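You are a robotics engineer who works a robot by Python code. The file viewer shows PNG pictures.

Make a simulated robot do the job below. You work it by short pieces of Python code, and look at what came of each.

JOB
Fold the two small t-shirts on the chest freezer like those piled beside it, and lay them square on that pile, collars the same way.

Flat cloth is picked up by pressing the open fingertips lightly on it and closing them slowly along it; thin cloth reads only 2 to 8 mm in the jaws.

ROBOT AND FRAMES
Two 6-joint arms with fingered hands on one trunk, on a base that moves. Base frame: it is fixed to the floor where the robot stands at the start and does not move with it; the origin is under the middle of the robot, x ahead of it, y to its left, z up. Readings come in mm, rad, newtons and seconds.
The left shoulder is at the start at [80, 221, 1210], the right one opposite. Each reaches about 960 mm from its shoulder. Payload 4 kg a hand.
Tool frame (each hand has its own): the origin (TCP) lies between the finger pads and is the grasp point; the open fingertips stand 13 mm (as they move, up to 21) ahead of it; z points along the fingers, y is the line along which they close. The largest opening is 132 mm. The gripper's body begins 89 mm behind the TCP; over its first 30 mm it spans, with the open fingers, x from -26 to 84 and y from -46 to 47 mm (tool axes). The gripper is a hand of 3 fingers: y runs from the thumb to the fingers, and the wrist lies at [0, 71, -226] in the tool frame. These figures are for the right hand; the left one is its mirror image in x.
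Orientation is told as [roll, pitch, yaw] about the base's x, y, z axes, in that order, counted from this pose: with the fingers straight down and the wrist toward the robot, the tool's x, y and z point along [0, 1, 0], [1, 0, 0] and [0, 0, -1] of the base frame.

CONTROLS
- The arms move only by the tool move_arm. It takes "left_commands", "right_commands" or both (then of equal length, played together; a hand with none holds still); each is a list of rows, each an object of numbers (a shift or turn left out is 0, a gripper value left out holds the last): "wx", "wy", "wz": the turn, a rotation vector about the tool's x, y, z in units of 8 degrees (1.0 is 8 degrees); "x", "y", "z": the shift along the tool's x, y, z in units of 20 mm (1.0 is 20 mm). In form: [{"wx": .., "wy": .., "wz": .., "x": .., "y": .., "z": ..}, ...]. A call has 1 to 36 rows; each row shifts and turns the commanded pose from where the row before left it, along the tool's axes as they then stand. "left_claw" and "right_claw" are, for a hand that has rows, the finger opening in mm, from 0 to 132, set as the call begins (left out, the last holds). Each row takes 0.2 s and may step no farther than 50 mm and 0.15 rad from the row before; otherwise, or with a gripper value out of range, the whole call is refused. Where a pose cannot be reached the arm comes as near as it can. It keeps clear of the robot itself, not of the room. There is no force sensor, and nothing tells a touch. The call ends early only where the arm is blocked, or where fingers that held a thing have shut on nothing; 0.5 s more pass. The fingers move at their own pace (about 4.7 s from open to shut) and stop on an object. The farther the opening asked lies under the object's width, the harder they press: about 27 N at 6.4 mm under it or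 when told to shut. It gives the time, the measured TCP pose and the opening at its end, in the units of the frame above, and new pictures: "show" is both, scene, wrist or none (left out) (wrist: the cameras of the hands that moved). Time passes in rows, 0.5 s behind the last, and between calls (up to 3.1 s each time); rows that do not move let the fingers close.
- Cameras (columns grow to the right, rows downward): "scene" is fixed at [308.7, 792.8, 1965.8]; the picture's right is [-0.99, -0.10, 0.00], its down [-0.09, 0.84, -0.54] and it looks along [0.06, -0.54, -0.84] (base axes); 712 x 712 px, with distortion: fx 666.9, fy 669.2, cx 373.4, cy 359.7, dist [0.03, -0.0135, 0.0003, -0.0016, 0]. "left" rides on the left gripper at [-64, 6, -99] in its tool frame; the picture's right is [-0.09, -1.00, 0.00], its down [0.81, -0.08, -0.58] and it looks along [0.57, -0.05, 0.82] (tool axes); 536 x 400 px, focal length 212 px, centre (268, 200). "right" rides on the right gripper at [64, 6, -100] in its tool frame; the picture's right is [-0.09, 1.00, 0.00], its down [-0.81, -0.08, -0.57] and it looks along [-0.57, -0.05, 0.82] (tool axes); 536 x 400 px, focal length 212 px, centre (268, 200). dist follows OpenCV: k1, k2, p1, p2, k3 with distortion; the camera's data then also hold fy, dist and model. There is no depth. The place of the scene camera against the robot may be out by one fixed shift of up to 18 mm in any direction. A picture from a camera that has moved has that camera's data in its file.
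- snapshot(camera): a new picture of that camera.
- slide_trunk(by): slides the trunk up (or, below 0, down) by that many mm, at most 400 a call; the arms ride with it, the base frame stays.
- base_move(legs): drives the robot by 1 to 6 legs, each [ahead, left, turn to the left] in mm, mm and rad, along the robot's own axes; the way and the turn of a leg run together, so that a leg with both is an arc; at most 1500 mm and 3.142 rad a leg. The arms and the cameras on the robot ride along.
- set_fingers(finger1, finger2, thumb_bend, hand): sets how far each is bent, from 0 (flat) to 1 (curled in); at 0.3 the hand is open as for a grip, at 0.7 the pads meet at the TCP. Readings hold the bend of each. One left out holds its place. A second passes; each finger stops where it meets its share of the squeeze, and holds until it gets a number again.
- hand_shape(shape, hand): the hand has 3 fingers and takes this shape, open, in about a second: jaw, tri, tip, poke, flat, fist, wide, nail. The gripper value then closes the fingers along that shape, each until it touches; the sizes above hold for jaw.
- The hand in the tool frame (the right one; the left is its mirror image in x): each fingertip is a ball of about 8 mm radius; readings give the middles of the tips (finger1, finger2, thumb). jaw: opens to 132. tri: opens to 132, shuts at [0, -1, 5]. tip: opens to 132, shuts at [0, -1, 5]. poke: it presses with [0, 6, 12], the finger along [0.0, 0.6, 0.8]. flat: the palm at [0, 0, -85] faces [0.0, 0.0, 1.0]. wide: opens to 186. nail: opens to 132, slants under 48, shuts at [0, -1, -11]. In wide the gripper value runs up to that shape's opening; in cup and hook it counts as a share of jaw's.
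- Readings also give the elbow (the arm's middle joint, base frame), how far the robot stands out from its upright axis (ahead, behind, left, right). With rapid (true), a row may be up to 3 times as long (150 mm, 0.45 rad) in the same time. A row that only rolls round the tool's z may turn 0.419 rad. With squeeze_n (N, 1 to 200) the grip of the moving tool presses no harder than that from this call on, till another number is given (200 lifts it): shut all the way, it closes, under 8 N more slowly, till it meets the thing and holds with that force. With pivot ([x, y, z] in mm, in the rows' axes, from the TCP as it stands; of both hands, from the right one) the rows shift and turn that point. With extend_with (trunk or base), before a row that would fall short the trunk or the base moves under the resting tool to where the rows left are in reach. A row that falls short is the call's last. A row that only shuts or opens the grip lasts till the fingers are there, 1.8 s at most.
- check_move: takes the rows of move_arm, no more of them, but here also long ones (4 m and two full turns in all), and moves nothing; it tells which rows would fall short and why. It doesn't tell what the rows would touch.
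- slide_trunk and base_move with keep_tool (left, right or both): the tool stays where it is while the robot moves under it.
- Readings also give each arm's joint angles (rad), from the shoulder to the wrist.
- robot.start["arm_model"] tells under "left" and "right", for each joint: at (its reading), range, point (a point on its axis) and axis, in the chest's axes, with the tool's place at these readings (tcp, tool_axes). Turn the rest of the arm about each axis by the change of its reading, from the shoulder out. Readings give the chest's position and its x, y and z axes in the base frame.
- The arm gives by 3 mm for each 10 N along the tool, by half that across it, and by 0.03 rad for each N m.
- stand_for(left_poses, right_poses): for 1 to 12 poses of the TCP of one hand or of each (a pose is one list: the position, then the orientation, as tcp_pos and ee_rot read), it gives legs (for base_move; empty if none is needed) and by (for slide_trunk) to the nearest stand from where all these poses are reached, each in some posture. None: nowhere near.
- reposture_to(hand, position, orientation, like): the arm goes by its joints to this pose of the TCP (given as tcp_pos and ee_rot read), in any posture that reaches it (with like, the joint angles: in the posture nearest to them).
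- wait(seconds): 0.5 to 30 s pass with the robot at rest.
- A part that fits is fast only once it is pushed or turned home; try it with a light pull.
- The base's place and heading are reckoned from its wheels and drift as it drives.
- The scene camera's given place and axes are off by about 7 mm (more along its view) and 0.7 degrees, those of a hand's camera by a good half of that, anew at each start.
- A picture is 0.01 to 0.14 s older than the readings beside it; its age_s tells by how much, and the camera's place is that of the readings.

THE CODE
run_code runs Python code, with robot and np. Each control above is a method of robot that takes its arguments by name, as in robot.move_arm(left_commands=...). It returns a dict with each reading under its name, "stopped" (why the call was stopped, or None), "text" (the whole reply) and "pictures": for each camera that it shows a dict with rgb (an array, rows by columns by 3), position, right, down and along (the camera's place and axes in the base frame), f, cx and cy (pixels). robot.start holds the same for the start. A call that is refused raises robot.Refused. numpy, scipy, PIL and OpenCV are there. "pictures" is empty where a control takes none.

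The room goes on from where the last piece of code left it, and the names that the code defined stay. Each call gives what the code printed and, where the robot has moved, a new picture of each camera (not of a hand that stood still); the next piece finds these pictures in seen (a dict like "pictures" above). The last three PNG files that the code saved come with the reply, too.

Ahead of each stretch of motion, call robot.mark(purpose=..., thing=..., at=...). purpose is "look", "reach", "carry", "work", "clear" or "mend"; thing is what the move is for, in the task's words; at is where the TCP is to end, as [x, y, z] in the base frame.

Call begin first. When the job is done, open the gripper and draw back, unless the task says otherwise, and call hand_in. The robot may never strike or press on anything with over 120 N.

Request:
begin()

```text
The code runs in /workdir/runs/start0.
time: 0.0
left_tcp_pos: [446.6, 597.7, 649.0]
left_ee_rot: [0.372, -0.342, -0.065]
left_opening: 131.7
left_shape: jaw
left_bend: [0.3, 0.3, 0.3]
left_fingertips: [[-11.8, 74.2, 5.4], [12.3, 74.1, 5.1], [-0.6, -75.8, 3.1]]
left_joint angles: [0.693, 0.218, 0.0, 1.522, -0.482, -1.792, -0.663]
left_elbow: [171.0, 296.0, 852.0]
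right_tcp_pos: [262.9, -216.2, 1259.2]
right_ee_rot: [-0.004, -0.003, 0.002]
right_opening: 131.7
right_shape: jaw
right_bend: [0.3, 0.3, 0.3]
right_fingertips: [[11.9, 74.7, 4.7], [-11.4, 74.1, 4.1], [0.0, -75.7, 4.1]]
right_joint angles: [-0.017, 1.349, 0.0, 2.274, -0.009, 1.967, 0.01]
right_elbow: [454.0, -214.0, 1165.0]
trunk travel left (down, up): [-463.0, 377.0]
robot x, y, heading: [-3.2, -1.1, -0.001]
stands out: [530.0, 290.0, 620.0, 290.0]
chest position: [3.0, 0.9, 1210.3]
chest axes: [[1.0, 0.0, -0.0025], [0.0, 1.0, -0.0007], [0.0025, 0.0007, 1.0]]
at 0 s; pictures: scene, right, left
```

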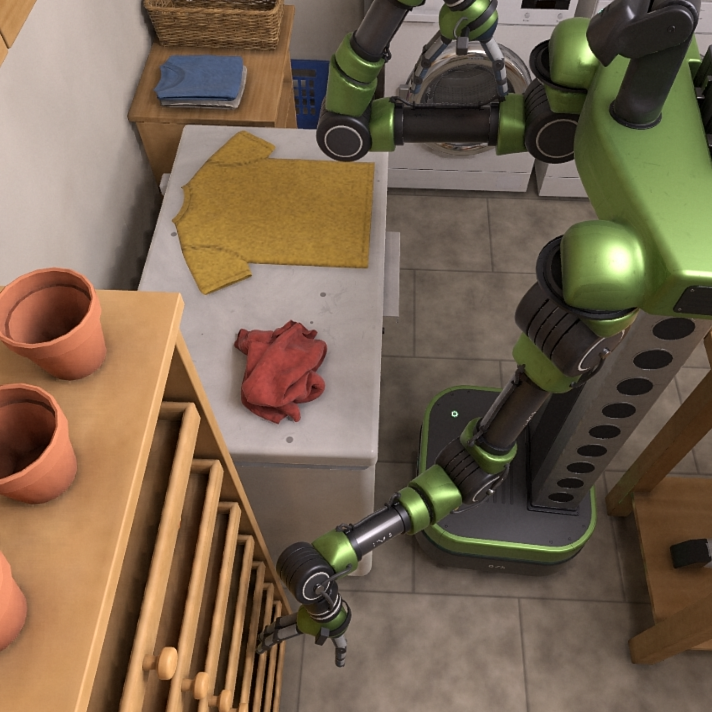

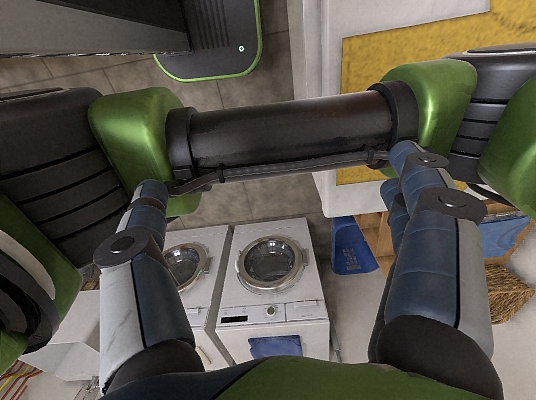

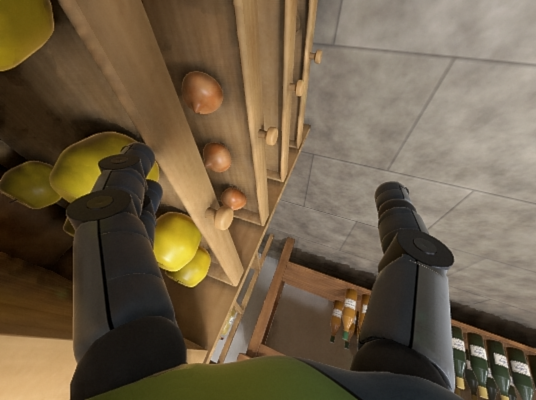

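```python
from PIL import Image
import cv2, os
s=robot.start
print(s.keys())
for k,v in s['pictures'].items():
    print(k,{a:(b if a!='rgb' else b.shape) for a,b in v.items()})
print(s['arm_model'])
im=Image.fromarray(s['pictures']['scene']['rgb'])
im.crop((120,20,320,150)).resize((1200,780),Image.LANCZOS).save('a.png')
im.crop((130,110,410,310)).resize((1260,900),Image.LANCZOS).save('b.png')
im.crop((200,290,400,480)).resize((1000,950),Image.LANCZOS).save('c.png')
print(os.listdir('.'))
```

```text
dict_keys(['stopped', 'text', 'time', 'left_tcp_pos', 'left_ee_rot', 'left_opening', 'left_shape', 'left_bend', 'left_fingertips', 'left_joint angles', 'left_elbow', 'right_tcp_pos', 'right_ee_rot', 'right_opening', 'right_shape', 'right_bend', 'right_fingertips', 'right_joint angles', 'right_elbow', 'trunk travel left (down, up)', 'robot x, y, heading', 'stands out', 'chest position', 'chest axes', 'pictures', 'arm_model'])
scene {'position': array([ 308.7,  792.8, 1965.8]), 'right': array([-0.9945, -0.105 ,  0.    ]), 'down': array([-0.0882,  0.8354, -0.5425]), 'along': array([ 0.057 , -0.5395, -0.84  ]), 'f': 666.9, 'cx': 373.4, 'cy': 359.7, 'fy': 669.2, 'dist': array([ 0.03  , -0.0135,  0.0003, -0.0016,  0.    ]), 'model': 'radial', 'age_s': 0.041, 'rgb': (712, 712, 3)}
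right {'position': array([ 267.9, -151.8, 1359.1]), 'right': array([ 0.9957, -0.092 ,  0.0034]), 'down': array([-0.077 , -0.8119,  0.5786]), 'along': array([-0.0505, -0.5765, -0.8155]), 'f': 211.8, 'cx': 268.0, 'cy': 200.0, 'age_s': 0.02, 'rgb': (400, 536, 3)}
left {'position': array([423.5, 503.7, 716.1]), 'right': array([-0.9303, -0.0265, -0.366 ]), 'down': array([-0.3142,  0.5726,  0.7572]), 'along': array([ 0.1894,  0.8194, -0.541 ]), 'f': 211.8, 'cx': 268.0, 'cy': 200.0, 'age_s': 0.019, 'rgb': (400, 536, 3)}
{'left': {'at': [0.6929, 0.21764, 0.0, 1.5214, -0.48223, -1.7928, -0.66235], 'range': [[-1.8675, 1.8675], [-1.15192, 2.16421], [0.0, 0.0], [0.03491, 2.56563], [-2.86234, 2.86234], [-2.00713, 2.00713], [-3.00197, 3.00197]], 'point': [[76.7, 219.9, 104.1], [77.0, 220.0, 0.5], [95.9, 235.6, -109.3], [168.6, 295.6, -357.2], [256.6, 368.6, -376.0], [432.9, 515.1, -336.5], [408.9, 536.2, -398.8]], 'axis': [[-0.0025, -0.0007, 1.0], [0.6388, -0.7694, 0.0011], [0.0, 0.0, 0.0], [0.6388, -0.7694, 0.0011], [-0.7581, -0.6297, -0.1697], [0.6268, -0.6317, -0.4561], [0.3425, -0.3025, 0.8895]], 'slides': [False, False, False, False, False, False, False], 'tcp': [443.3, 596.9, -558.1], 'tool_axes': [[-0.0639, 0.9371, 0.3432], [0.9382, -0.0609, 0.3407], [0.3402, 0.3438, -0.8753]]}, 'right': {'at': [-0.01763, 1.35001, 0.0, 2.27434, -0.00925, 1.96699, 0.01065], 'range': [[-1.8675, 1.8675], [-1.15192, 2.16421], [0.0, 0.0], [0.03491, 2.56563], [-2.86234, 2.86234], [-2.00713, 2.00713], [-3.00197, 3.00197]], 'point': [[76.7, -221.8, 103.8], [77.0, -221.7, 0.2], [186.8, -219.7, -24.2], [451.2, -215.1, -44.0], [433.7, -215.4, 70.5], [325.3, -217.5, 276.2], [280.8, -217.6, 222.2]], 'axis': [[0.0025, 0.0007, -1.0], [0.0176, -0.9998, -0.0007], [0.0, 0.0, 0.0], [0.0176, -0.9998, -0.0007], [-0.4662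, -0.0088, 0.8846], [0.0094, -0.9999, -0.005], [-0.6362, -0.0022, -0.7715]], 'slides': [False, False, False, False, False, False, False], 'tcp': [256.5, -218.0, 50.0], 'tool_axes': [[-0.0013, 1.0, -0.0018], [1.0, 0.0013, 0.0086], [0.0086, -0.0017, -1.0]]}}
['now.json', '.link', '.new', 'a.png', '.mark', 'c.png', '.shown', 'printed.txt', 'pics', 'b.png']
at 0 s; pictures: a.png, b.png, c.png
```

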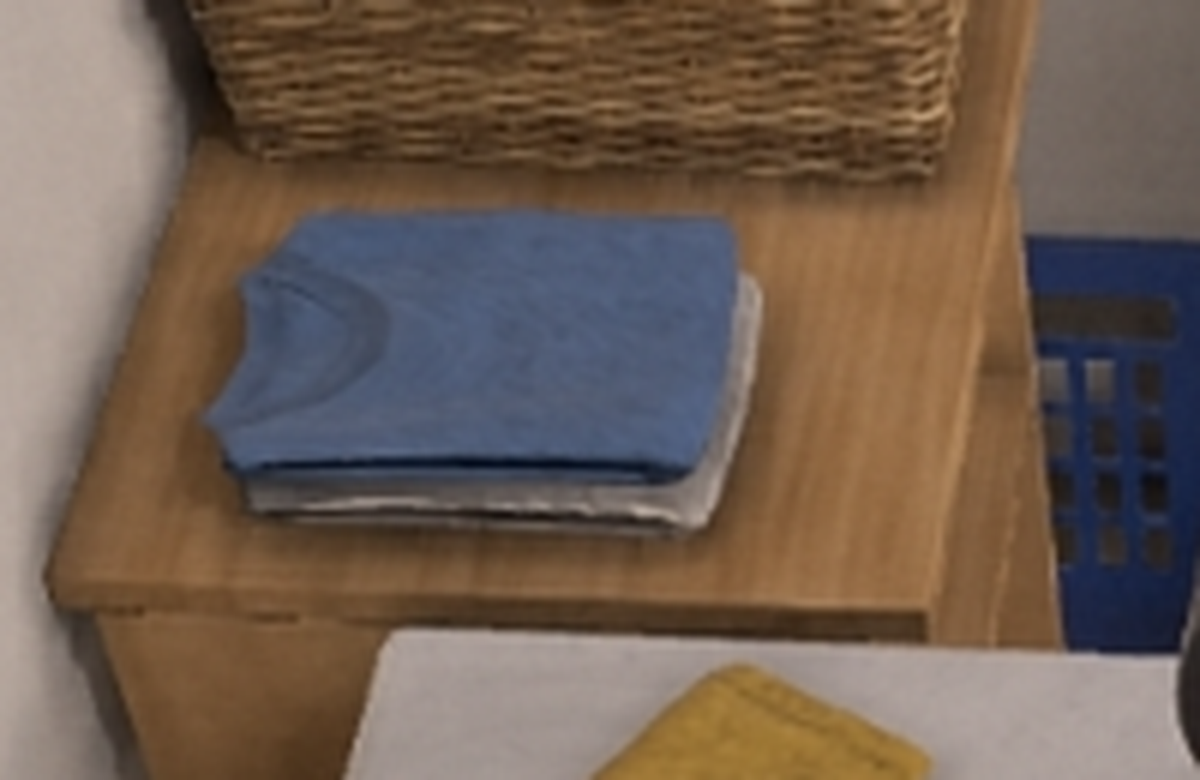

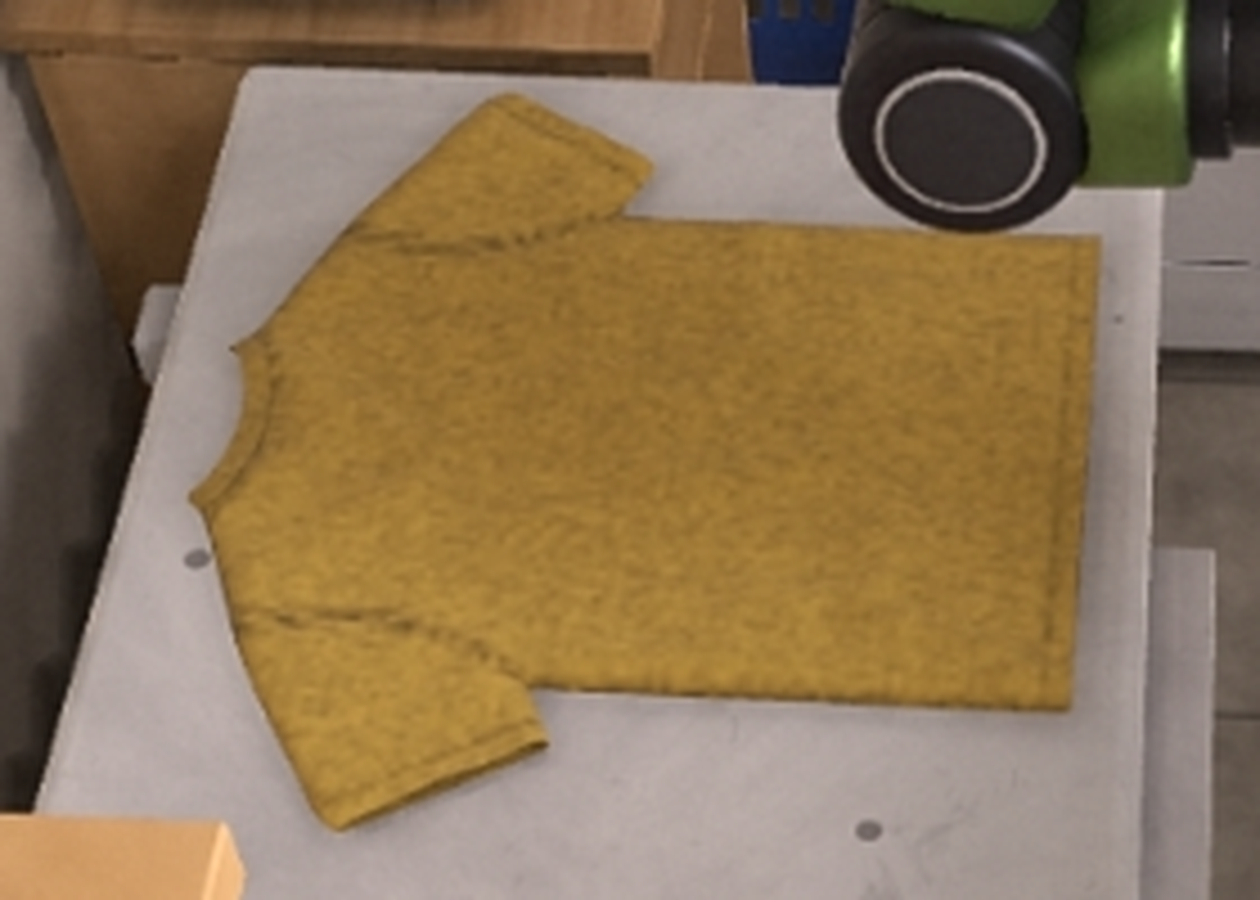

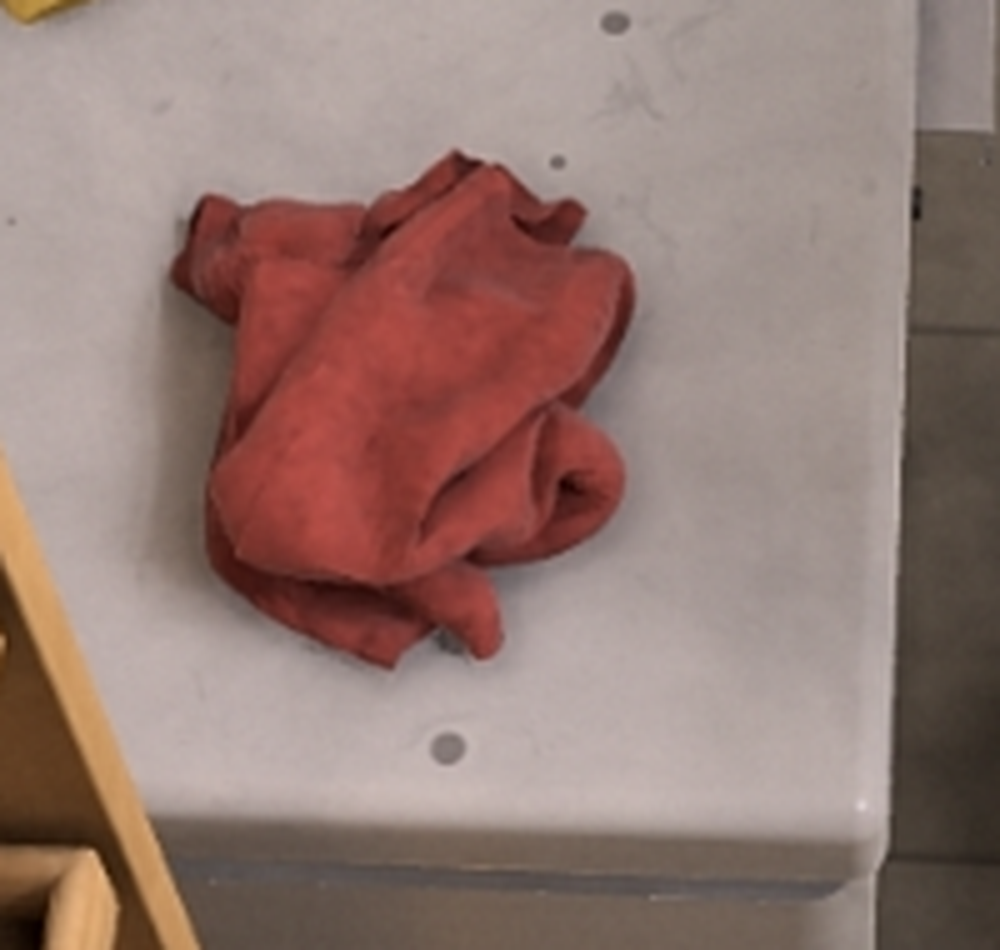

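```python
from scipy.spatial.transform import Rotation as Rot
def camK(c): 
    return np.array([[c['f'],0,c['cx']],[0,c.get('fy',c['f']),c['cy']],[0,0,1.]])
def camD(c): return np.array(c.get('dist',np.zeros(5)),float)
def camR(c): return np.stack([c['right'],c['down'],c['along']],1)
def ray(c,uv):
    p=cv2.undistortPoints(np.array([[uv]],float),camK(c),camD(c))[0,0]
    d=camR(c)@np.array([p[0],p[1],1.]); return np.array(c['position'],float),d/np.linalg.norm(d)
def onz(c,uv,z):
    o,d=ray(c,uv); return o+d*(z-o[2])/d[2]
def proj(c,P):
    P=np.atleast_2d(np.array(P,float)); Q=(P-c['position'])@camR(c)
    uv,_=cv2.projectPoints(Q.reshape(-1,1,3),np.zeros(3),np.zeros(3),camK(c),camD(c)); return uv.reshape(-1,2)
def tri(obs):
    A=np.zeros((3,3));b=np.zeros(3)
    rs=[ray(c,uv) for c,uv in obs]
    for o,d in rs:
        M=np.eye(3)-np.outer(d,d);A+=M;b+=M@o
    P=np.linalg.solve(A,b)
    return P,[float(np.linalg.norm(np.cross(P-o,d))) for o,d in rs]
def zoom(c,box,k,fn,grid=None,gamma=1):
    a=c['rgb'] if isinstance(c,dict) else c
    a=(255*(a/255.)**gamma).astype(np.uint8)
    im=Image.fromarray(a).crop(box).resize((int((box[2]-box[0])*k),int((box[3]-box[1])*k)),Image.BICUBIC)
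    if grid:
        from PIL import ImageDraw
        d=ImageDraw.Draw(im)
        for u in range((box[0]//grid+1)*grid,box[2],grid):
            x=(u+.5-box[0])*k; d.line([(x,0),(x,8)],fill=(0,255,255)); d.text((x+2,8),str(u),fill=(0,255,255))
        for v in range((box[1]//grid+1)*grid,box[3],grid):
            y=(v+.5-box[1])*k; d.line([(0,y),(8,y)],fill=(0,255,255)); d.text((10,y-5),str(v),fill=(0,255,255))
    im.save(fn)
S0=s['pictures']['scene'];R0=s['pictures']['right'];L0=s['pictures']['left']
zoom(R0,(280,0,536,330),4,'a.png',20)
zoom(S0,(0,0,712,712),1.6,'b.png',50)
```

```text
at 0 s; pictures: a.png, b.png
```

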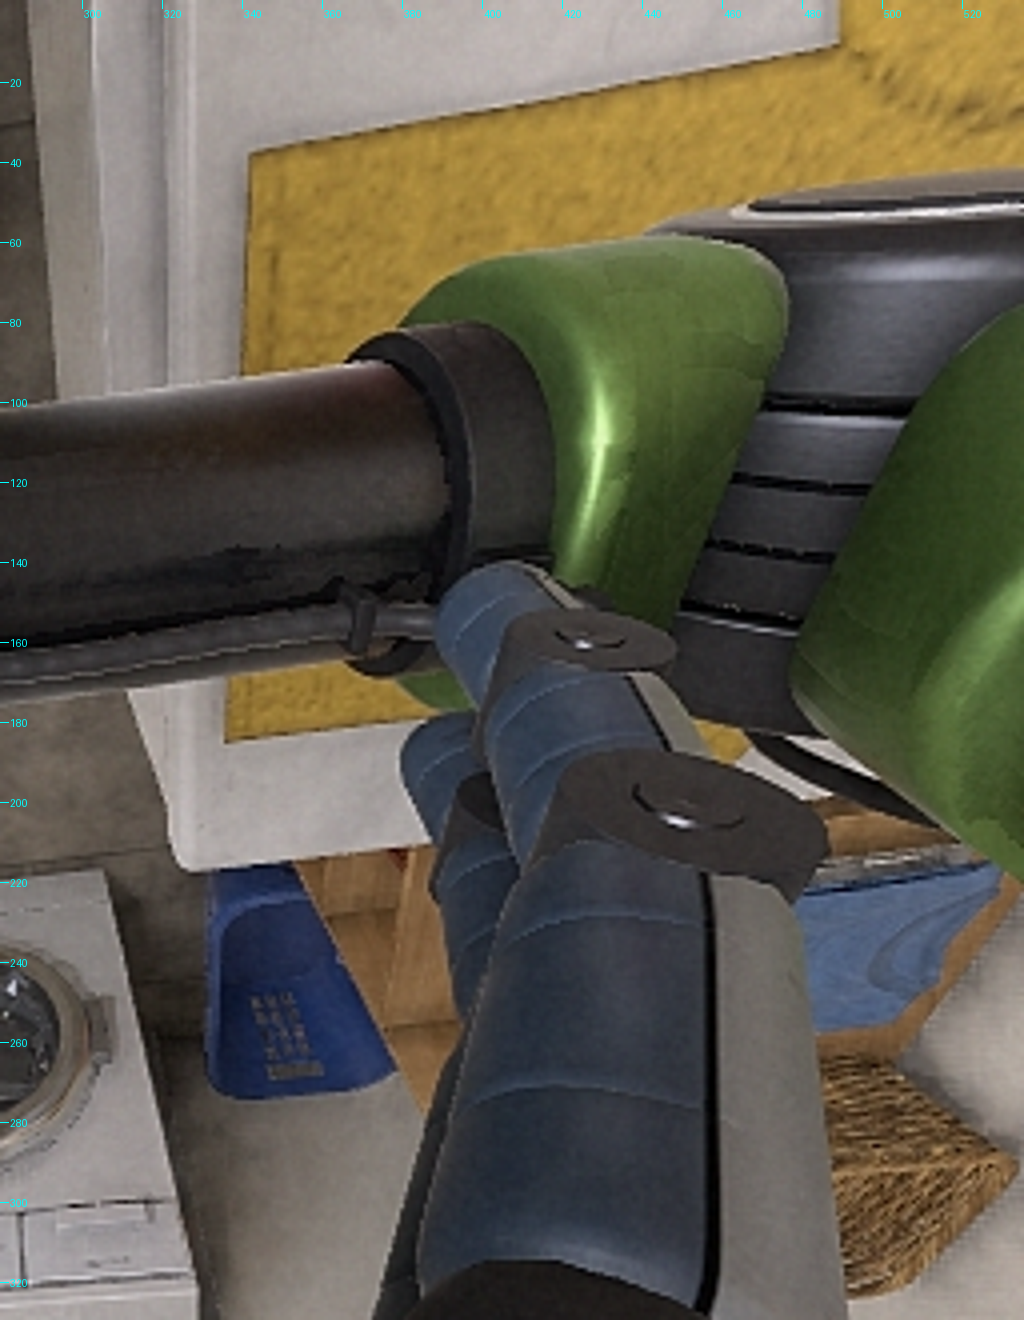

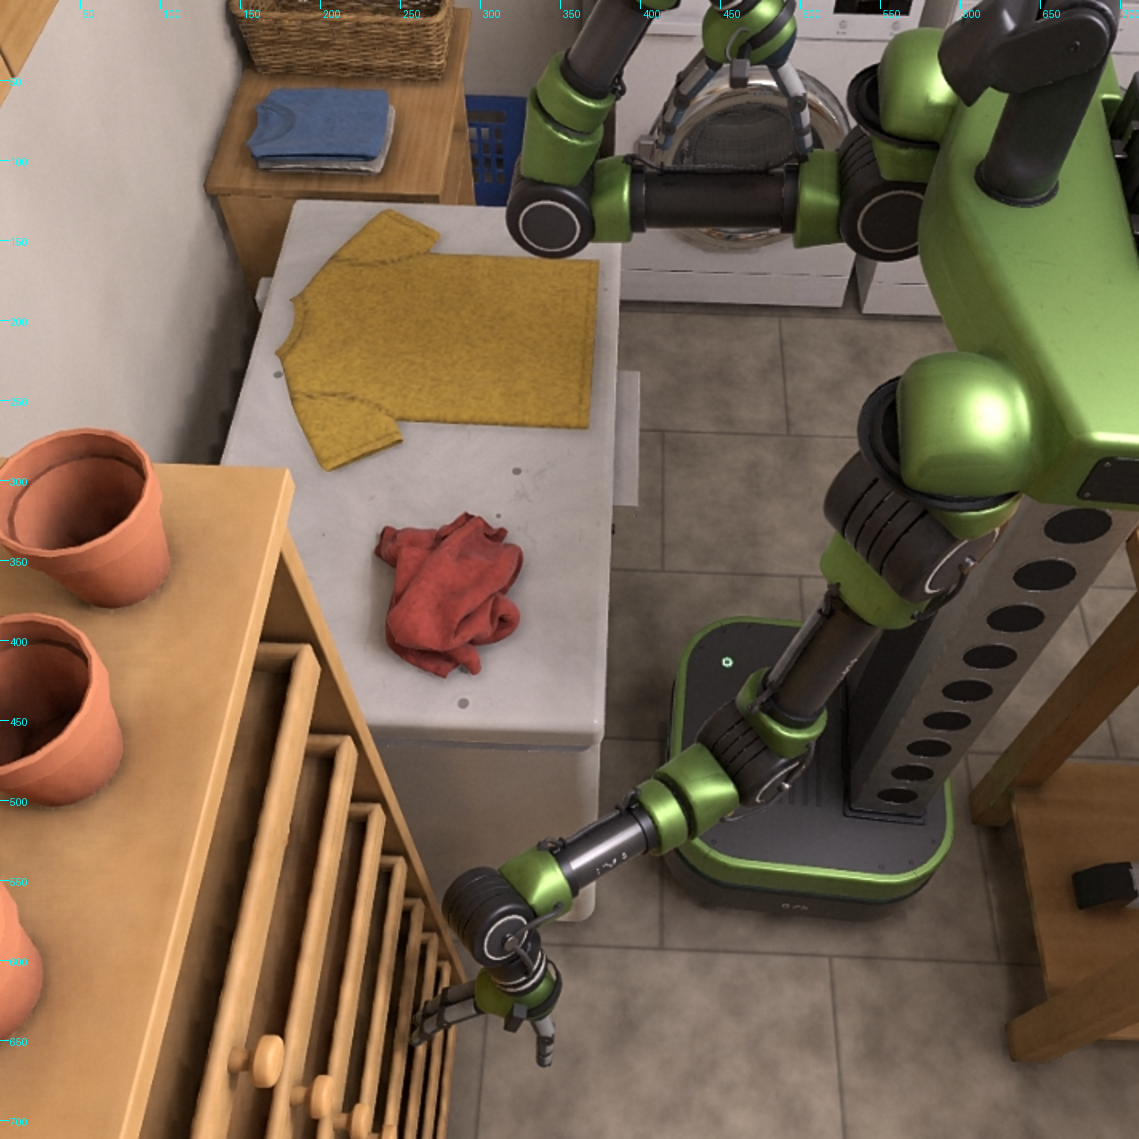

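```python
def zb(p,box,k): return (box[0]+p[0]/k-.5,box[1]+p[1]/k-.5)
bS=(130,110);kS=4.5;bR=(280,0);kR=4
for n,a,b in [('hemL',(1071,711),(249,153)),('hemR',(1101,237),(225,743)),('armpitL',(528,686),(839,44))]:
    print(n,tri([(S0,zb(a,bS,kS)),(R0,zb(b,bR,kR))]))
for n,a,b in [('collar near',(205,418),(1003,866)),('collar far',(243,283),(940,982)),('neck',(388,330),(867,975))]:
    print(n,tri([(S0,zb(a,(120,20),6)),(R0,zb(b,bR,kR))]))
```

```text
hemL (array([ 414.94954871, -147.72488268,  861.43114888]), [6.364483649693755, 6.364483649693831])
hemR (array([ 434.68068478, -476.7909485 ,  860.90296373]), [7.648386636208319, 7.648386636208396])
armpitL (array([ 677.02940332, -134.42701746,  857.43419737]), [8.243741109507413, 8.243741109507052])
collar near (array([1019.55120327, -638.33914514,  885.34101263]), [17.032333023446988, 17.032333023446665])
collar far (array([1044.77301247, -763.79405144,  875.28991716]), [6.685154295764533, 6.685154295765082])
neck (array([ 974.70207099, -743.93604464,  875.20628346]), [3.34305151638417, 3.3430515163842767])
at 0 s; pictures: none, as the robot has not moved
```

```python
from PIL import ImageDraw
def topview(c,z,xr,yr,k,fn=None,grid=50,gamma=1):
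    # image: up = +x, left = +y
    H=int((xr[1]-xr[0])*k);W=int((yr[1]-yr[0])*k)
    X=xr[1]-(np.arange(H)+.5)/k;Y=yr[1]-(np.arange(W)+.5)/k
    XX,YY=np.meshgrid(X,Y,indexing='ij')
    P=np.stack([XX.ravel(),YY.ravel(),np.full(XX.size,z)],1)
    Q=(P-c['position'])@camR(c)
    x=Q[:,0]/Q[:,2];y=Q[:,1]/Q[:,2];k1,k2,p1,p2,k3=camD(c);r2=x*x+y*y
    ra=1+k1*r2+k2*r2**2+k3*r2**3
    xd=x*ra+2*p1*x*y+p2*(r2+2*x*x);yd=y*ra+p1*(r2+2*y*y)+2*p2*x*y
    K=camK(c);u=xd*K[0,0]+K[0,2];v=yd*K[1,1]+K[1,2];u[Q[:,2]<=0]=-10
    a=cv2.remap(c['rgb'],u.reshape(H,W).astype(np.float32),v.reshape(H,W).astype(np.float32),cv2.INTER_CUBIC)
    a=(255*(a/255.)**gamma).astype(np.uint8)
    im=Image.fromarray(a);d=ImageDraw.Draw(im,'RGBA')
    if grid:
        for x in range(int(np.ceil(xr[0]/grid))*grid,int(xr[1]),grid):
            r=(xr[1]-x)*k;d.line([(0,r),(W,r)],fill=(0,255,255,60));d.text((2,r),str(x),fill=(0,255,255,255))
        for y in range(int(np.ceil(yr[0]/grid))*grid,int(yr[1]),grid):
            r=(yr[1]-y)*k;d.line([(r,0),(r,H)],fill=(0,255,255,60));d.text((r+2,2),str(y),fill=(0,255,255,255))
    if fn: im.save(fn)
    return im
topview(S0,858,(300,1200),(-1000,450),1.0,'a.png')
topview(S0,878,(650,1150),(-1000,-500),2.0,'b.png')
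```

```text
at 0 s; pictures: a.png, b.png
```

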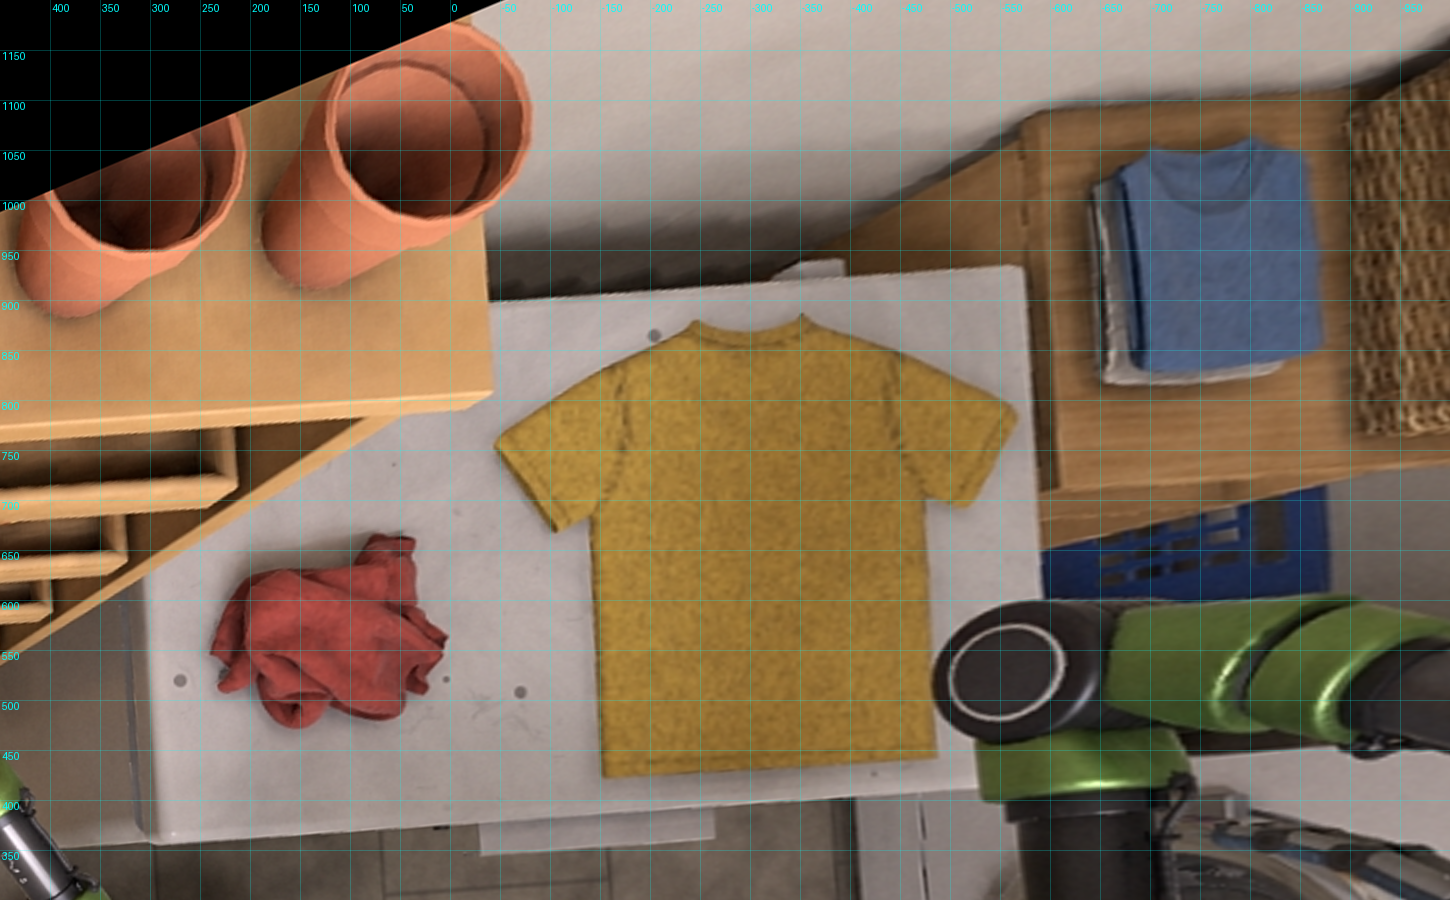

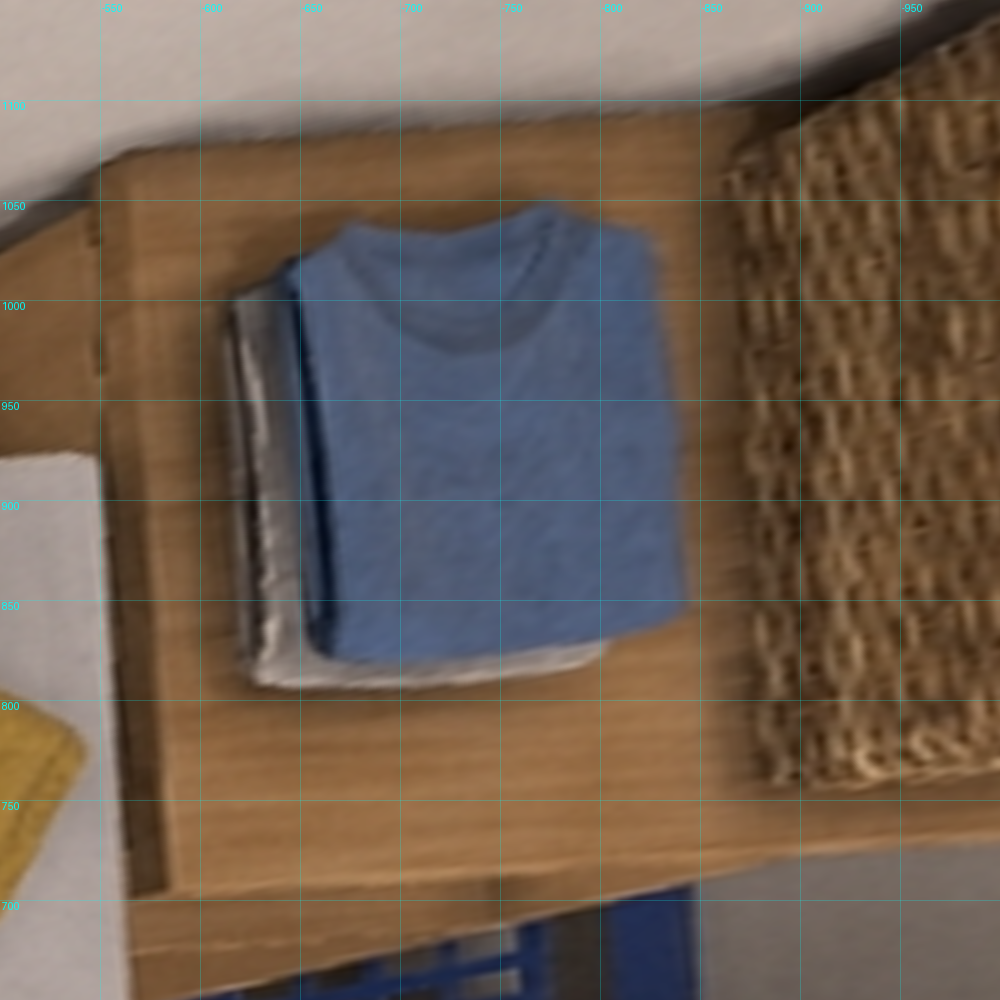

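```python
np.set_printoptions(precision=1,suppress=True,linewidth=160)
for n,uv,z in [('washer foot',(400,188),0),('washer foot2',(527,193),0),('washer2',(545,196),0),('base front',(418,470),200),('base front',(415,520),100),('base left',(500,560),200),('base right',(470,388),200),('base back',(596,510),200),
  ('table leg',(610,515),0),('table leg2',(636,664),0),('freezer foot',(370,574),0),('handle',(399,233),830),('handle',(398,316),830),('rack foot',(287,615),0),('blue basket',(326,62),300),('blue basket',(326,128),300)]:
    print(n,onz(S0,uv,z))
print(tri([(S0,(166,663)),(L0,(222,217))]),tri([(S0,(200,686)),(L0,(270,136))]),tri([(S0,(222,700)),(L0,(299,88))]))
print(tri([(S0,(200,686)),(L0,(222,217))]),tri([(S0,(222,700)),(L0,(270,136))]))
for z in (1200,1300,1400,1500): print(z,onz(S0,(183,294),z),onz(S0,(80,711),z))
for z in (0,100,200,300): print(z,onz(S0,(287,615),z))
topview(S0,0,(-700,1100),(-1500,900),0.5,'a.png',100)
zoom(L0,(0,0,536,400),2,'b.png',50,0.7)
```

```text
washer foot [  420.5 -1331.9     0. ]
washer foot2 [ -108.8 -1357.3    -0. ]
washer2 [ -182.8 -1347.2     0. ]
base front [263.   15.8 200. ]
base front [258.5 126.5 100. ]
base left [ 30.7 246.1 200. ]
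base right [ 122.9 -270.   200. ]
base back [-230.9   81.   200. ]
table leg [-333.    11.7    0. ]
table leg2 [-365.2  423.4    0. ]
freezer foot [374.2 264.4   0. ]
handle [ 363.4 -287.9  830. ]
handle [345.5 -51.3 830. ]
rack foot [593.4 400.1   0. ]
blue basket [  769.7 -1711.1   300. ]
blue basket [  711.  -1300.5   300. ]
(array([594.8, 662.9, 662.3]), [101.89971414773184, 101.89971414773193]) (array([575. , 663. , 534.6]), [82.68116453755972, 82.68116453755977]) (array([562.6, 663.3, 419.5]), [72.02375344460822, 72.02375344460802])
(array([567.5, 681.9, 642.7]), [66.2513631508398, 66.25136315083974]) (array([558.2, 678.5, 509. ]), [58.47570843159873, 58.47570843159868])
1200 [ 647.8  217.3 1200. ] [ 611.   751.2 1200. ]
1300 [ 603.5  292.4 1300. ] [ 571.6  756.6 1300. ]
1400 [ 559.2  367.6 1400. ] [ 532.1  762.  1400. ]
1500 [ 515.   442.7 1500. ] [ 492.6  767.5 1500. ]
0 [593.4 400.1   0. ]
100 [578.9 420.1 100. ]
200 [564.4 440.  200. ]
300 [549.9 460.  300. ]
at 0 s; pictures: a.png, b.png
```

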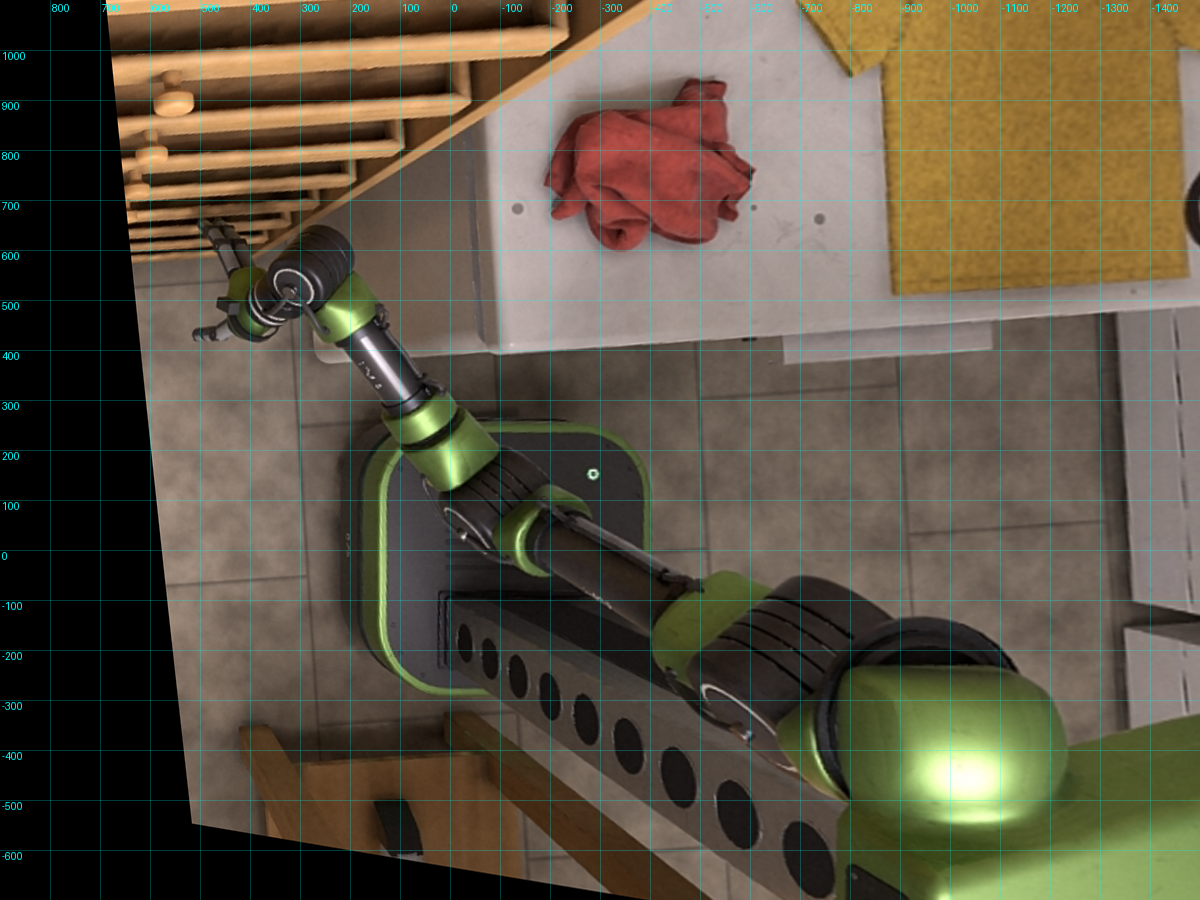

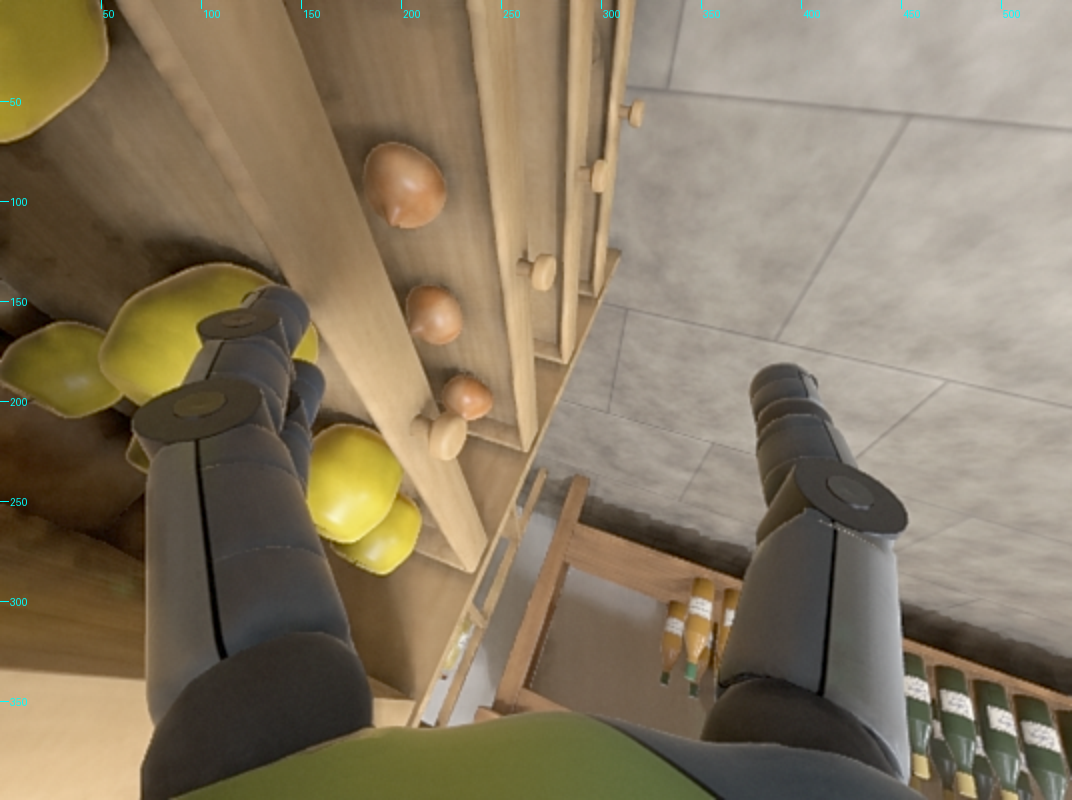

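```python
from scipy.optimize import least_squares
AM=s['arm_model']
RD=np.array([[0,1,0],[1,0,0],[0,0,-1.]]).T
def rpy2R(r): return Rot.from_euler('xyz',r).as_matrix()@RD
def R2rpy(R): return Rot.from_matrix(R@RD.T).as_euler('xyz')
print(rpy2R(s['left_ee_rot']).T.round(3).tolist(), AM['left']['tool_axes'])
IDX=[0,1,3,4,5,6]
def rodr(a,t):
    K=np.array([[0,-a[2],a[1]],[a[2],0,-a[0]],[-a[1],a[0],0]]);return np.eye(3)+np.sin(t)*K+(1-np.cos(t))*K@K
MOD={}
for h in AM:
    m=AM[h];ax=np.array(m['axis']);ax[IDX]/=np.linalg.norm(ax[IDX],axis=1)[:,None]
    MOD[h]=dict(ax=ax,pt=np.array(m['point']),at=np.array(m['at']),rg=np.array(m['range']),tcp=np.array(m['tcp']),R=Rot.from_matrix(np.array(m['tool_axes']).T).as_matrix())
def fk(h,q):
    m=MOD[h];R=np.eye(3);t=np.zeros(3);pts=[]
    for i in range(7):
        pts.append(R@m['pt'][i]+t)
        if i==2: continue
        Ri=rodr(m['ax'][i],q[i]-m['at'][i]);t=t+R@(m['pt'][i]-Ri@m['pt'][i]);R=R@Ri
    return R@m['tcp']+t,R@m['R'],np.array(pts)
def Rz(a): return rodr(np.array([0,0,1.]),a)
def Ry(a): return rodr(np.array([0,1.,0]),a)
def Rx(a): return rodr(np.array([1.,0,0]),a)
def ik(h,p,R,q0,chest):
    # chest=(x,y,z,heading)
    C=Rz(chest[3]);pc=C.T@(np.array(p,float)-np.array(chest[:3]));Rc=C.T@R
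    m=MOD[h];lo=m['rg'][IDX,0];hi=m['rg'][IDX,1]
    def f(x):
        q=np.zeros(7);q[IDX]=x;a,b,_=fk(h,q)
        return np.r_[a-pc,200*Rot.from_matrix(b@Rc.T).as_rotvec()]
    r=least_squares(f,np.clip(np.array(q0,float)[IDX],lo+1e-4,hi-1e-4),bounds=(lo,hi),max_nfev=60)
    q=np.zeros(7);q[IDX]=r.x
    pts=fk(h,q)[2]@C.T+np.array(chest[:3])
    return q,float(np.linalg.norm(r.fun)),pts
def ikall(h,p,R,chest):
    out=[]
    for q5 in(-2,-.7,.7,2):
      for q6 in(-1,1):
        for q7 in(-2,0,2):
            q,e,pts=ik(h,p,R,[0,1,0,1,q5,q6,q7],chest)
            if e<1 and not any(np.abs(q-o[0]).max()<.02 for o in out): out.append((q,pts))
    return out
for h in AM:
    q=np.array(s[h+'_joint angles']);p,R,pts=fk(h,q);print(h,R.T@(pts[5]-p),R.T@MOD[h]['ax'][6], R.T@(pts[6]-p))
np.set_printoptions(precision=2,suppress=True,linewidth=160)
ch=(60,-310,1300,0.06)
for h,p in(('right',(780,-550,865)),('left',(450,-470,865)),('right',(440,-160,865)),('left',(750,-60,865))):
    for yaw in(0,90,180,-90):
        for q,pts in ikall(h,p,rpy2R([0,0,np.radians(yaw)]),ch): print(h,p,yaw,q,'elb',pts[3].round(),'wr',pts[5].round())
```

```text
[[-0.061, 0.938, 0.342], [0.94, -0.061, 0.335], [0.335, 0.342, -0.878]] [[-0.0639, 0.9371, 0.3432], [0.9382, -0.0609, 0.3407], [0.3402, 0.3438, -0.8753]]
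left [   0.1   70.7 -225.6] [ 0.   0.6 -0.8] [  -0.    25.7 -172. ]
right [   0.    70.7 -225.6] [-0.  -0.6  0.8] [   0.1   25.8 -172. ]
right (780, -550, 865) 90 [-0.01  0.77  0.    1.   -0.71 -1.77 -1.65] elb [ 438. -505. 1058.] wr [ 780. -479. 1091.]
right (780, -550, 865) 90 [-0.01  0.77  0.    1.    2.43  1.77  1.49] elb [ 438. -505. 1058.] wr [ 780. -479. 1091.]
right (780, -550, 865) -90 [ 0.21  0.79  0.    0.96 -2.43  1.81 -1.56] elb [ 441. -570. 1064.] wr [ 780. -621. 1091.]
right (780, -550, 865) -90 [ 0.21  0.79  0.    0.96  0.71 -1.81  1.58] elb [ 441. -570. 1064.] wr [ 780. -621. 1091.]
left (450, -470, 865) 90 [-0.83  0.27  0.    1.83  0.48 -1.57  2.47] elb [ 224. -181.  950.] wr [ 450. -399. 1091.]
left (450, -470, 865) 90 [-0.83  0.27  0.    1.83 -2.66  1.57 -0.67] elb [ 224. -181.  950.] wr [ 450. -399. 1091.]
left (450, -470, 865) 180 [-1.04  0.3   0.    1.8  -0.56 -1.65 -2.33] elb [ 205. -207.  953.] wr [ 379. -470. 1091.]
left (450, -470, 865) 180 [-1.04  0.3   0.    1.8   2.58  1.65  0.81] elb [ 205. -207.  953.] wr [ 379. -470. 1091.]
right (440, -160, 865) 180 [-0.97  0.21  0.    1.91 -0.59 -1.7  -2.32] elb [ 210. -427.  942.] wr [ 369. -160. 1091.]
right (440, -160, 865) 180 [-0.97  0.21  0.    1.91  2.55  1.7   0.83] elb [ 211. -427.  942.] wr [ 369. -160. 1091.]
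right (440, -160, 865) -90 [-0.74  0.18  0.    1.96 -2.67  1.6  -0.63] elb [ 224. -451.  938.] wr [ 440. -231. 1091.]
right (440, -160, 865) -90 [-0.74  0.18  0.    1.96  0.47 -1.6   2.51] elb [ 224. -451.  938.] wr [ 440. -231. 1091.]
left (750, -60, 865) 90 [ 0.09  0.78  0.    0.99 -2.43  1.82 -1.56] elb [ 411.  -41. 1061.] wr [ 750.   11. 1091.]
left (750, -60, 865) 90 [ 0.09  0.78  0.    0.99  0.72 -1.82  1.58] elb [ 411.  -41. 1061.] wr [ 750.   11. 1091.]
left (750, -60, 865) -90 [-0.13  0.76  0.    1.03 -0.71 -1.78 -1.66] elb [ 409. -106. 1055.] wr [ 750. -131. 1091.]
left (750, -60, 865) -90 [-0.13  0.76  0.    1.03  2.43  1.78  1.49] elb [ 409. -106. 1055.] wr [ 750. -131. 1091.]
at 0 s; pictures: none, as the robot has not moved
```

```python
from scipy.interpolate import PchipInterpolator
from scipy.spatial.transform import RotationSpline
ST=dict(s); CMD={}; LOG=[]
TH=np.radians(3.5)
def upd(r):
    for k,v in r.items():
        if k!='pictures': ST[k]=v
    LOG.append(r); return r
def pose(h): return np.array(ST[h+'_tcp_pos'],float),rpy2R(ST[h+'_ee_rot'])
def sync(*hs):
    for h in hs or('left','right'): CMD[h]=pose(h)
sync()
def chest(): c=ST['chest position'];return (c[0],c[1],c[2],ST['robot x, y, heading'][2])
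def ori(yaw,fwd=0,lat=0,th=None):
    # fingers down with yaw (deg, from the room's axis); then fingers lean ahead by fwd, to the left by lat
    th=TH if th is None else th
    return Rz(th)@Rx(np.radians(lat))@Ry(-np.radians(fwd))@Rz(np.radians(yaw))@RD
def ang(A,B): return Rot.from_matrix(A.T@B).magnitude()
def spline(start,wps,n,ease=True,ts=None):
    P=np.array([start[0]]+[np.array(w[0],float) for w in wps]);Rs=[start[1]]+[w[1] for w in wps]
    if ts is None:
        d=[max(np.linalg.norm(P[i+1]-P[i]),300*ang(Rs[i],Rs[i+1]),1e-3) for i in range(len(wps))]
        t=np.r_[0,np.cumsum(d)];t/=t[-1]
    else: t=np.r_[0,ts]
    u=np.arange(1,n+1)/n
    if ease: u=0.5*u+0.5*(0.5-0.5*np.cos(np.pi*u))
    u=np.clip(u,0,1)
    from scipy.spatial.transform import Slerp
    pp=PchipInterpolator(t,P)(u) if len(P)>2 else P[0]+np.outer(u,P[1]-P[0])
    rr=Slerp(t,Rot.from_matrix(np.array(Rs)))(u).as_matrix()
    return list(zip(pp,rr))
def torows(start,path):
    p,R=start;rows=[]
    for q,Q in path:
        d=R.T@(q-p)/20;w=Rot.from_matrix(R.T@Q).as_rotvec()/np.radians(8)
        rows.append(dict(x=float(d[0]),y=float(d[1]),z=float(d[2]),wx=float(w[0]),wy=float(w[1]),wz=float(w[2])));p,R=q,Q
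    return rows
def segd(a,b,c,d):
    t=np.linspace(0,1,12)[:,None];A=a+(b-a)*t;B=c+(d-c)*t
    return np.linalg.norm(A[:,None]-B[None],axis=2).min()
def caps(pts,p,R):
    return [(pts[1],pts[3],50),(pts[3],pts[3],68),(pts[3],pts[5],45),(pts[5],pts[5],55),(pts[5],p-R[:,2]*110,48),(p-R[:,2]*100,p-R[:,2]*50,40),(p-R[:,2]*50,p,20)]
def boxd(P,lo,hi):
    Q=(P-np.array([376,0,0]))@Rz(TH)+np.array([376,0,0]);return np.linalg.norm(np.maximum(np.maximum(lo-Q,Q-hi),0),axis=-1)
BOX={'freezer':(np.array([372,-595,0]),np.array([905,305,858])),'rack':(np.array([560,350,0]),np.array([1000,1200,1650])),'basket':(np.array([690,-1250,0]),np.array([1050,-895,1030])),'wall':(np.array([1060,-2000,0]),np.array([1200,2000,2500]))}
def sim(paths,ch=None,q0=None,show=True,every=4):
    ch=ch or chest();q={h:np.array((q0 or {}).get(h,ST[h+'_joint angles']),float) for h in('left','right')}
    n=max(len(v) for v in paths.values());worst=0
    for i in range(n):
        C={};txt=f'{i:2d} ';bad=False
        for h in('left','right'):
            if h in paths:
                p,R=paths[h][i];qn,e,pts=ik(h,p,R,q[h],ch);dq=np.abs(qn-q[h]).max();q[h]=qn
            else:
                p,R,pts=fk(h,q[h]);Cc=Rz(ch[3]);p=Cc@p+ch[:3];R=Cc@R;pts=pts@Cc.T+ch[:3];e=dq=0
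            C[h]=caps(pts,p,R)
            env=min((min(boxd(a+(b-a)*np.linspace(0,1,8)[:,None],*B).min()-r for a,b,r in C[h][:5]),k) for k,B in BOX.items())
            if h in paths: txt+=f'| {h[0]} {p.round().astype(int)} q{q[h][IDX]} e{e:.0f} dq{dq:.2f} {env[1]}{env[0]:.0f} '
            bad|=e>1 or env[0]<15;worst=max(worst,e)
        sd=min(segd(a,b,c,d)-r-r2 for a,b,r in C['left'] for c,d,r2 in C['right'])
        bad|=sd<10
        if show and(bad or i%every==0 or i==n-1): print(txt,f'self{sd:.0f}','!!' if bad else'')
    return q
def brief(r):
    print('t',r['time'],'stopped',r['stopped'])
    for h in('left','right'):
        p,R=pose(h);print(h,p,'dev',p-CMD[h][0],'rot%.3f'%ang(R,CMD[h][1]),'open',ST[h+'_opening'],'q',np.array(ST[h+'_joint angles'])[IDX],'tips',ST[h+'_fingertips'])
def run(paths,claw={},show='none',quiet=False,**kw):
    n=max(len(v) for v in paths.values());r=None
    for i0 in range(0,n,36):
        a={}
        for h,pa in paths.items():
            a[h+'_commands']=torows(CMD[h],pa[i0:i0+36])
            if h in claw and i0==0: a[h+'_claw']=claw[h]
        if show!='none' and i0+36>=n: a['show']=show
        r=upd(robot.move_arm(**a,**kw))
        for h,pa in paths.items(): CMD[h]=pa[i0:i0+36][-1]
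        if r['stopped']: print(r['text']);break
    if not quiet or r['stopped']: brief(r)
    return r
def chk(paths,**kw):
    r=robot.check_move(**{h+'_commands':torows(CMD[h],pa) for h,pa in paths.items()},**kw);print(r['text'])
pl=spline(CMD['left'],[((390,570,720),ori(15,20,15)),((370,480,900),ori(50,20,0)),((440,270,980),ori(85,20,-5))],20)
sim({'left':pl},every=2);chk({'left':pl})
```

```text
0 | l [435 594 660] q[ 0.71  0.2   1.57 -0.46 -1.85 -0.66] e0 dq0.06 rack47  self342 
 2 | l [406 582 691] q[ 0.76  0.17  1.72 -0.4  -2.01 -0.66] e0 dq0.09 rack76  self342 
 3 | l [394 574 710] q[ 0.8   0.12  1.82 -0.35 -2.01 -0.64] e17 dq0.10 freezer95  self342 !!
 4 | l [388 565 732] q[ 0.82  0.07  1.91 -0.29 -2.01 -0.59] e37 dq0.09 freezer102  self342 !!
 5 | l [383 555 758] q[ 0.84  0.02  2.   -0.21 -2.01 -0.52] e59 dq0.10 freezer109  self342 !!
 6 | l [379 544 787] q[ 0.85 -0.04  2.11 -0.12 -2.01 -0.42] e82 dq0.10 freezer118  self342 !!
 7 | l [375 531 818] q[ 0.87 -0.09  2.21 -0.01 -2.01 -0.29] e104 dq0.13 freezer129  self342 !!
 8 | l [372 517 848] q[ 0.87 -0.14  2.31  0.11 -2.01 -0.12] e123 dq0.17 freezer139  self342 !!
 9 | l [371 501 876] q[ 0.87 -0.18  2.39  0.26 -2.01  0.08] e138 dq0.20 rack147  self341 !!
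10 | l [370 483 897] q[ 0.86 -0.21  2.46  0.42 -2.01  0.3 ] e146 dq0.23 rack150  self340 !!
11 | l [371 462 914] q[ 0.83 -0.22  2.52  0.55 -2.01  0.53] e148 dq0.23 rack150  self340 !!
12 | l [376 438 929] q[ 0.8  -0.21  2.56  0.68 -2.01  0.77] e146 dq0.24 rack146  self340 !!
13 | l [384 412 943] q[ 0.77 -0.16  2.57  0.85 -2.01  1.02] e140 dq0.26 rack140  self342 !!
14 | l [393 385 954] q[ 0.74 -0.1   2.57  1.02 -2.01  1.28] e129 dq0.26 rack132  self342 !!
15 | l [403 358 963] q[ 0.71 -0.03  2.57  1.16 -2.01  1.52] e116 dq0.24 rack124  self342 !!
16 | l [414 332 970] q[ 0.67  0.04  2.56  1.25 -2.01  1.71] e100 dq0.19 rack116  self342 !!
17 | l [423 308 975] q[ 0.62  0.09  2.55  1.29 -2.01  1.85] e86 dq0.14 rack111  self342 !!
18 | l [432 288 978] q[ 0.56  0.13  2.54  1.29 -2.01  1.95] e73 dq0.10 rack111  self342 !!
19 | l [440 270 980] q[ 0.51  0.16  2.53  1.27 -2.01  2.02] e62 dq0.07 rack112  self342 !!
left hand would fall short: row 4, 5, 6, 7, 8, 9, 10, 11, 12, 13, 14, 15, 16 (row 4: joint 5 at its end (1 is at the shoulder); short by 23.0 mm and 0.07 rad; the last pose is in reach with the trunk moved by 200.0 mm; with extend_with the robot looks for a place from which the rows are in reach)
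left fingertips at the last pose, as now bent (base frame): [[454.0, 343.0, 976.0], [431.0, 343.0, 968.0], [439.0, 194.0, 981.0]]
at 0 s; pictures: scene
```

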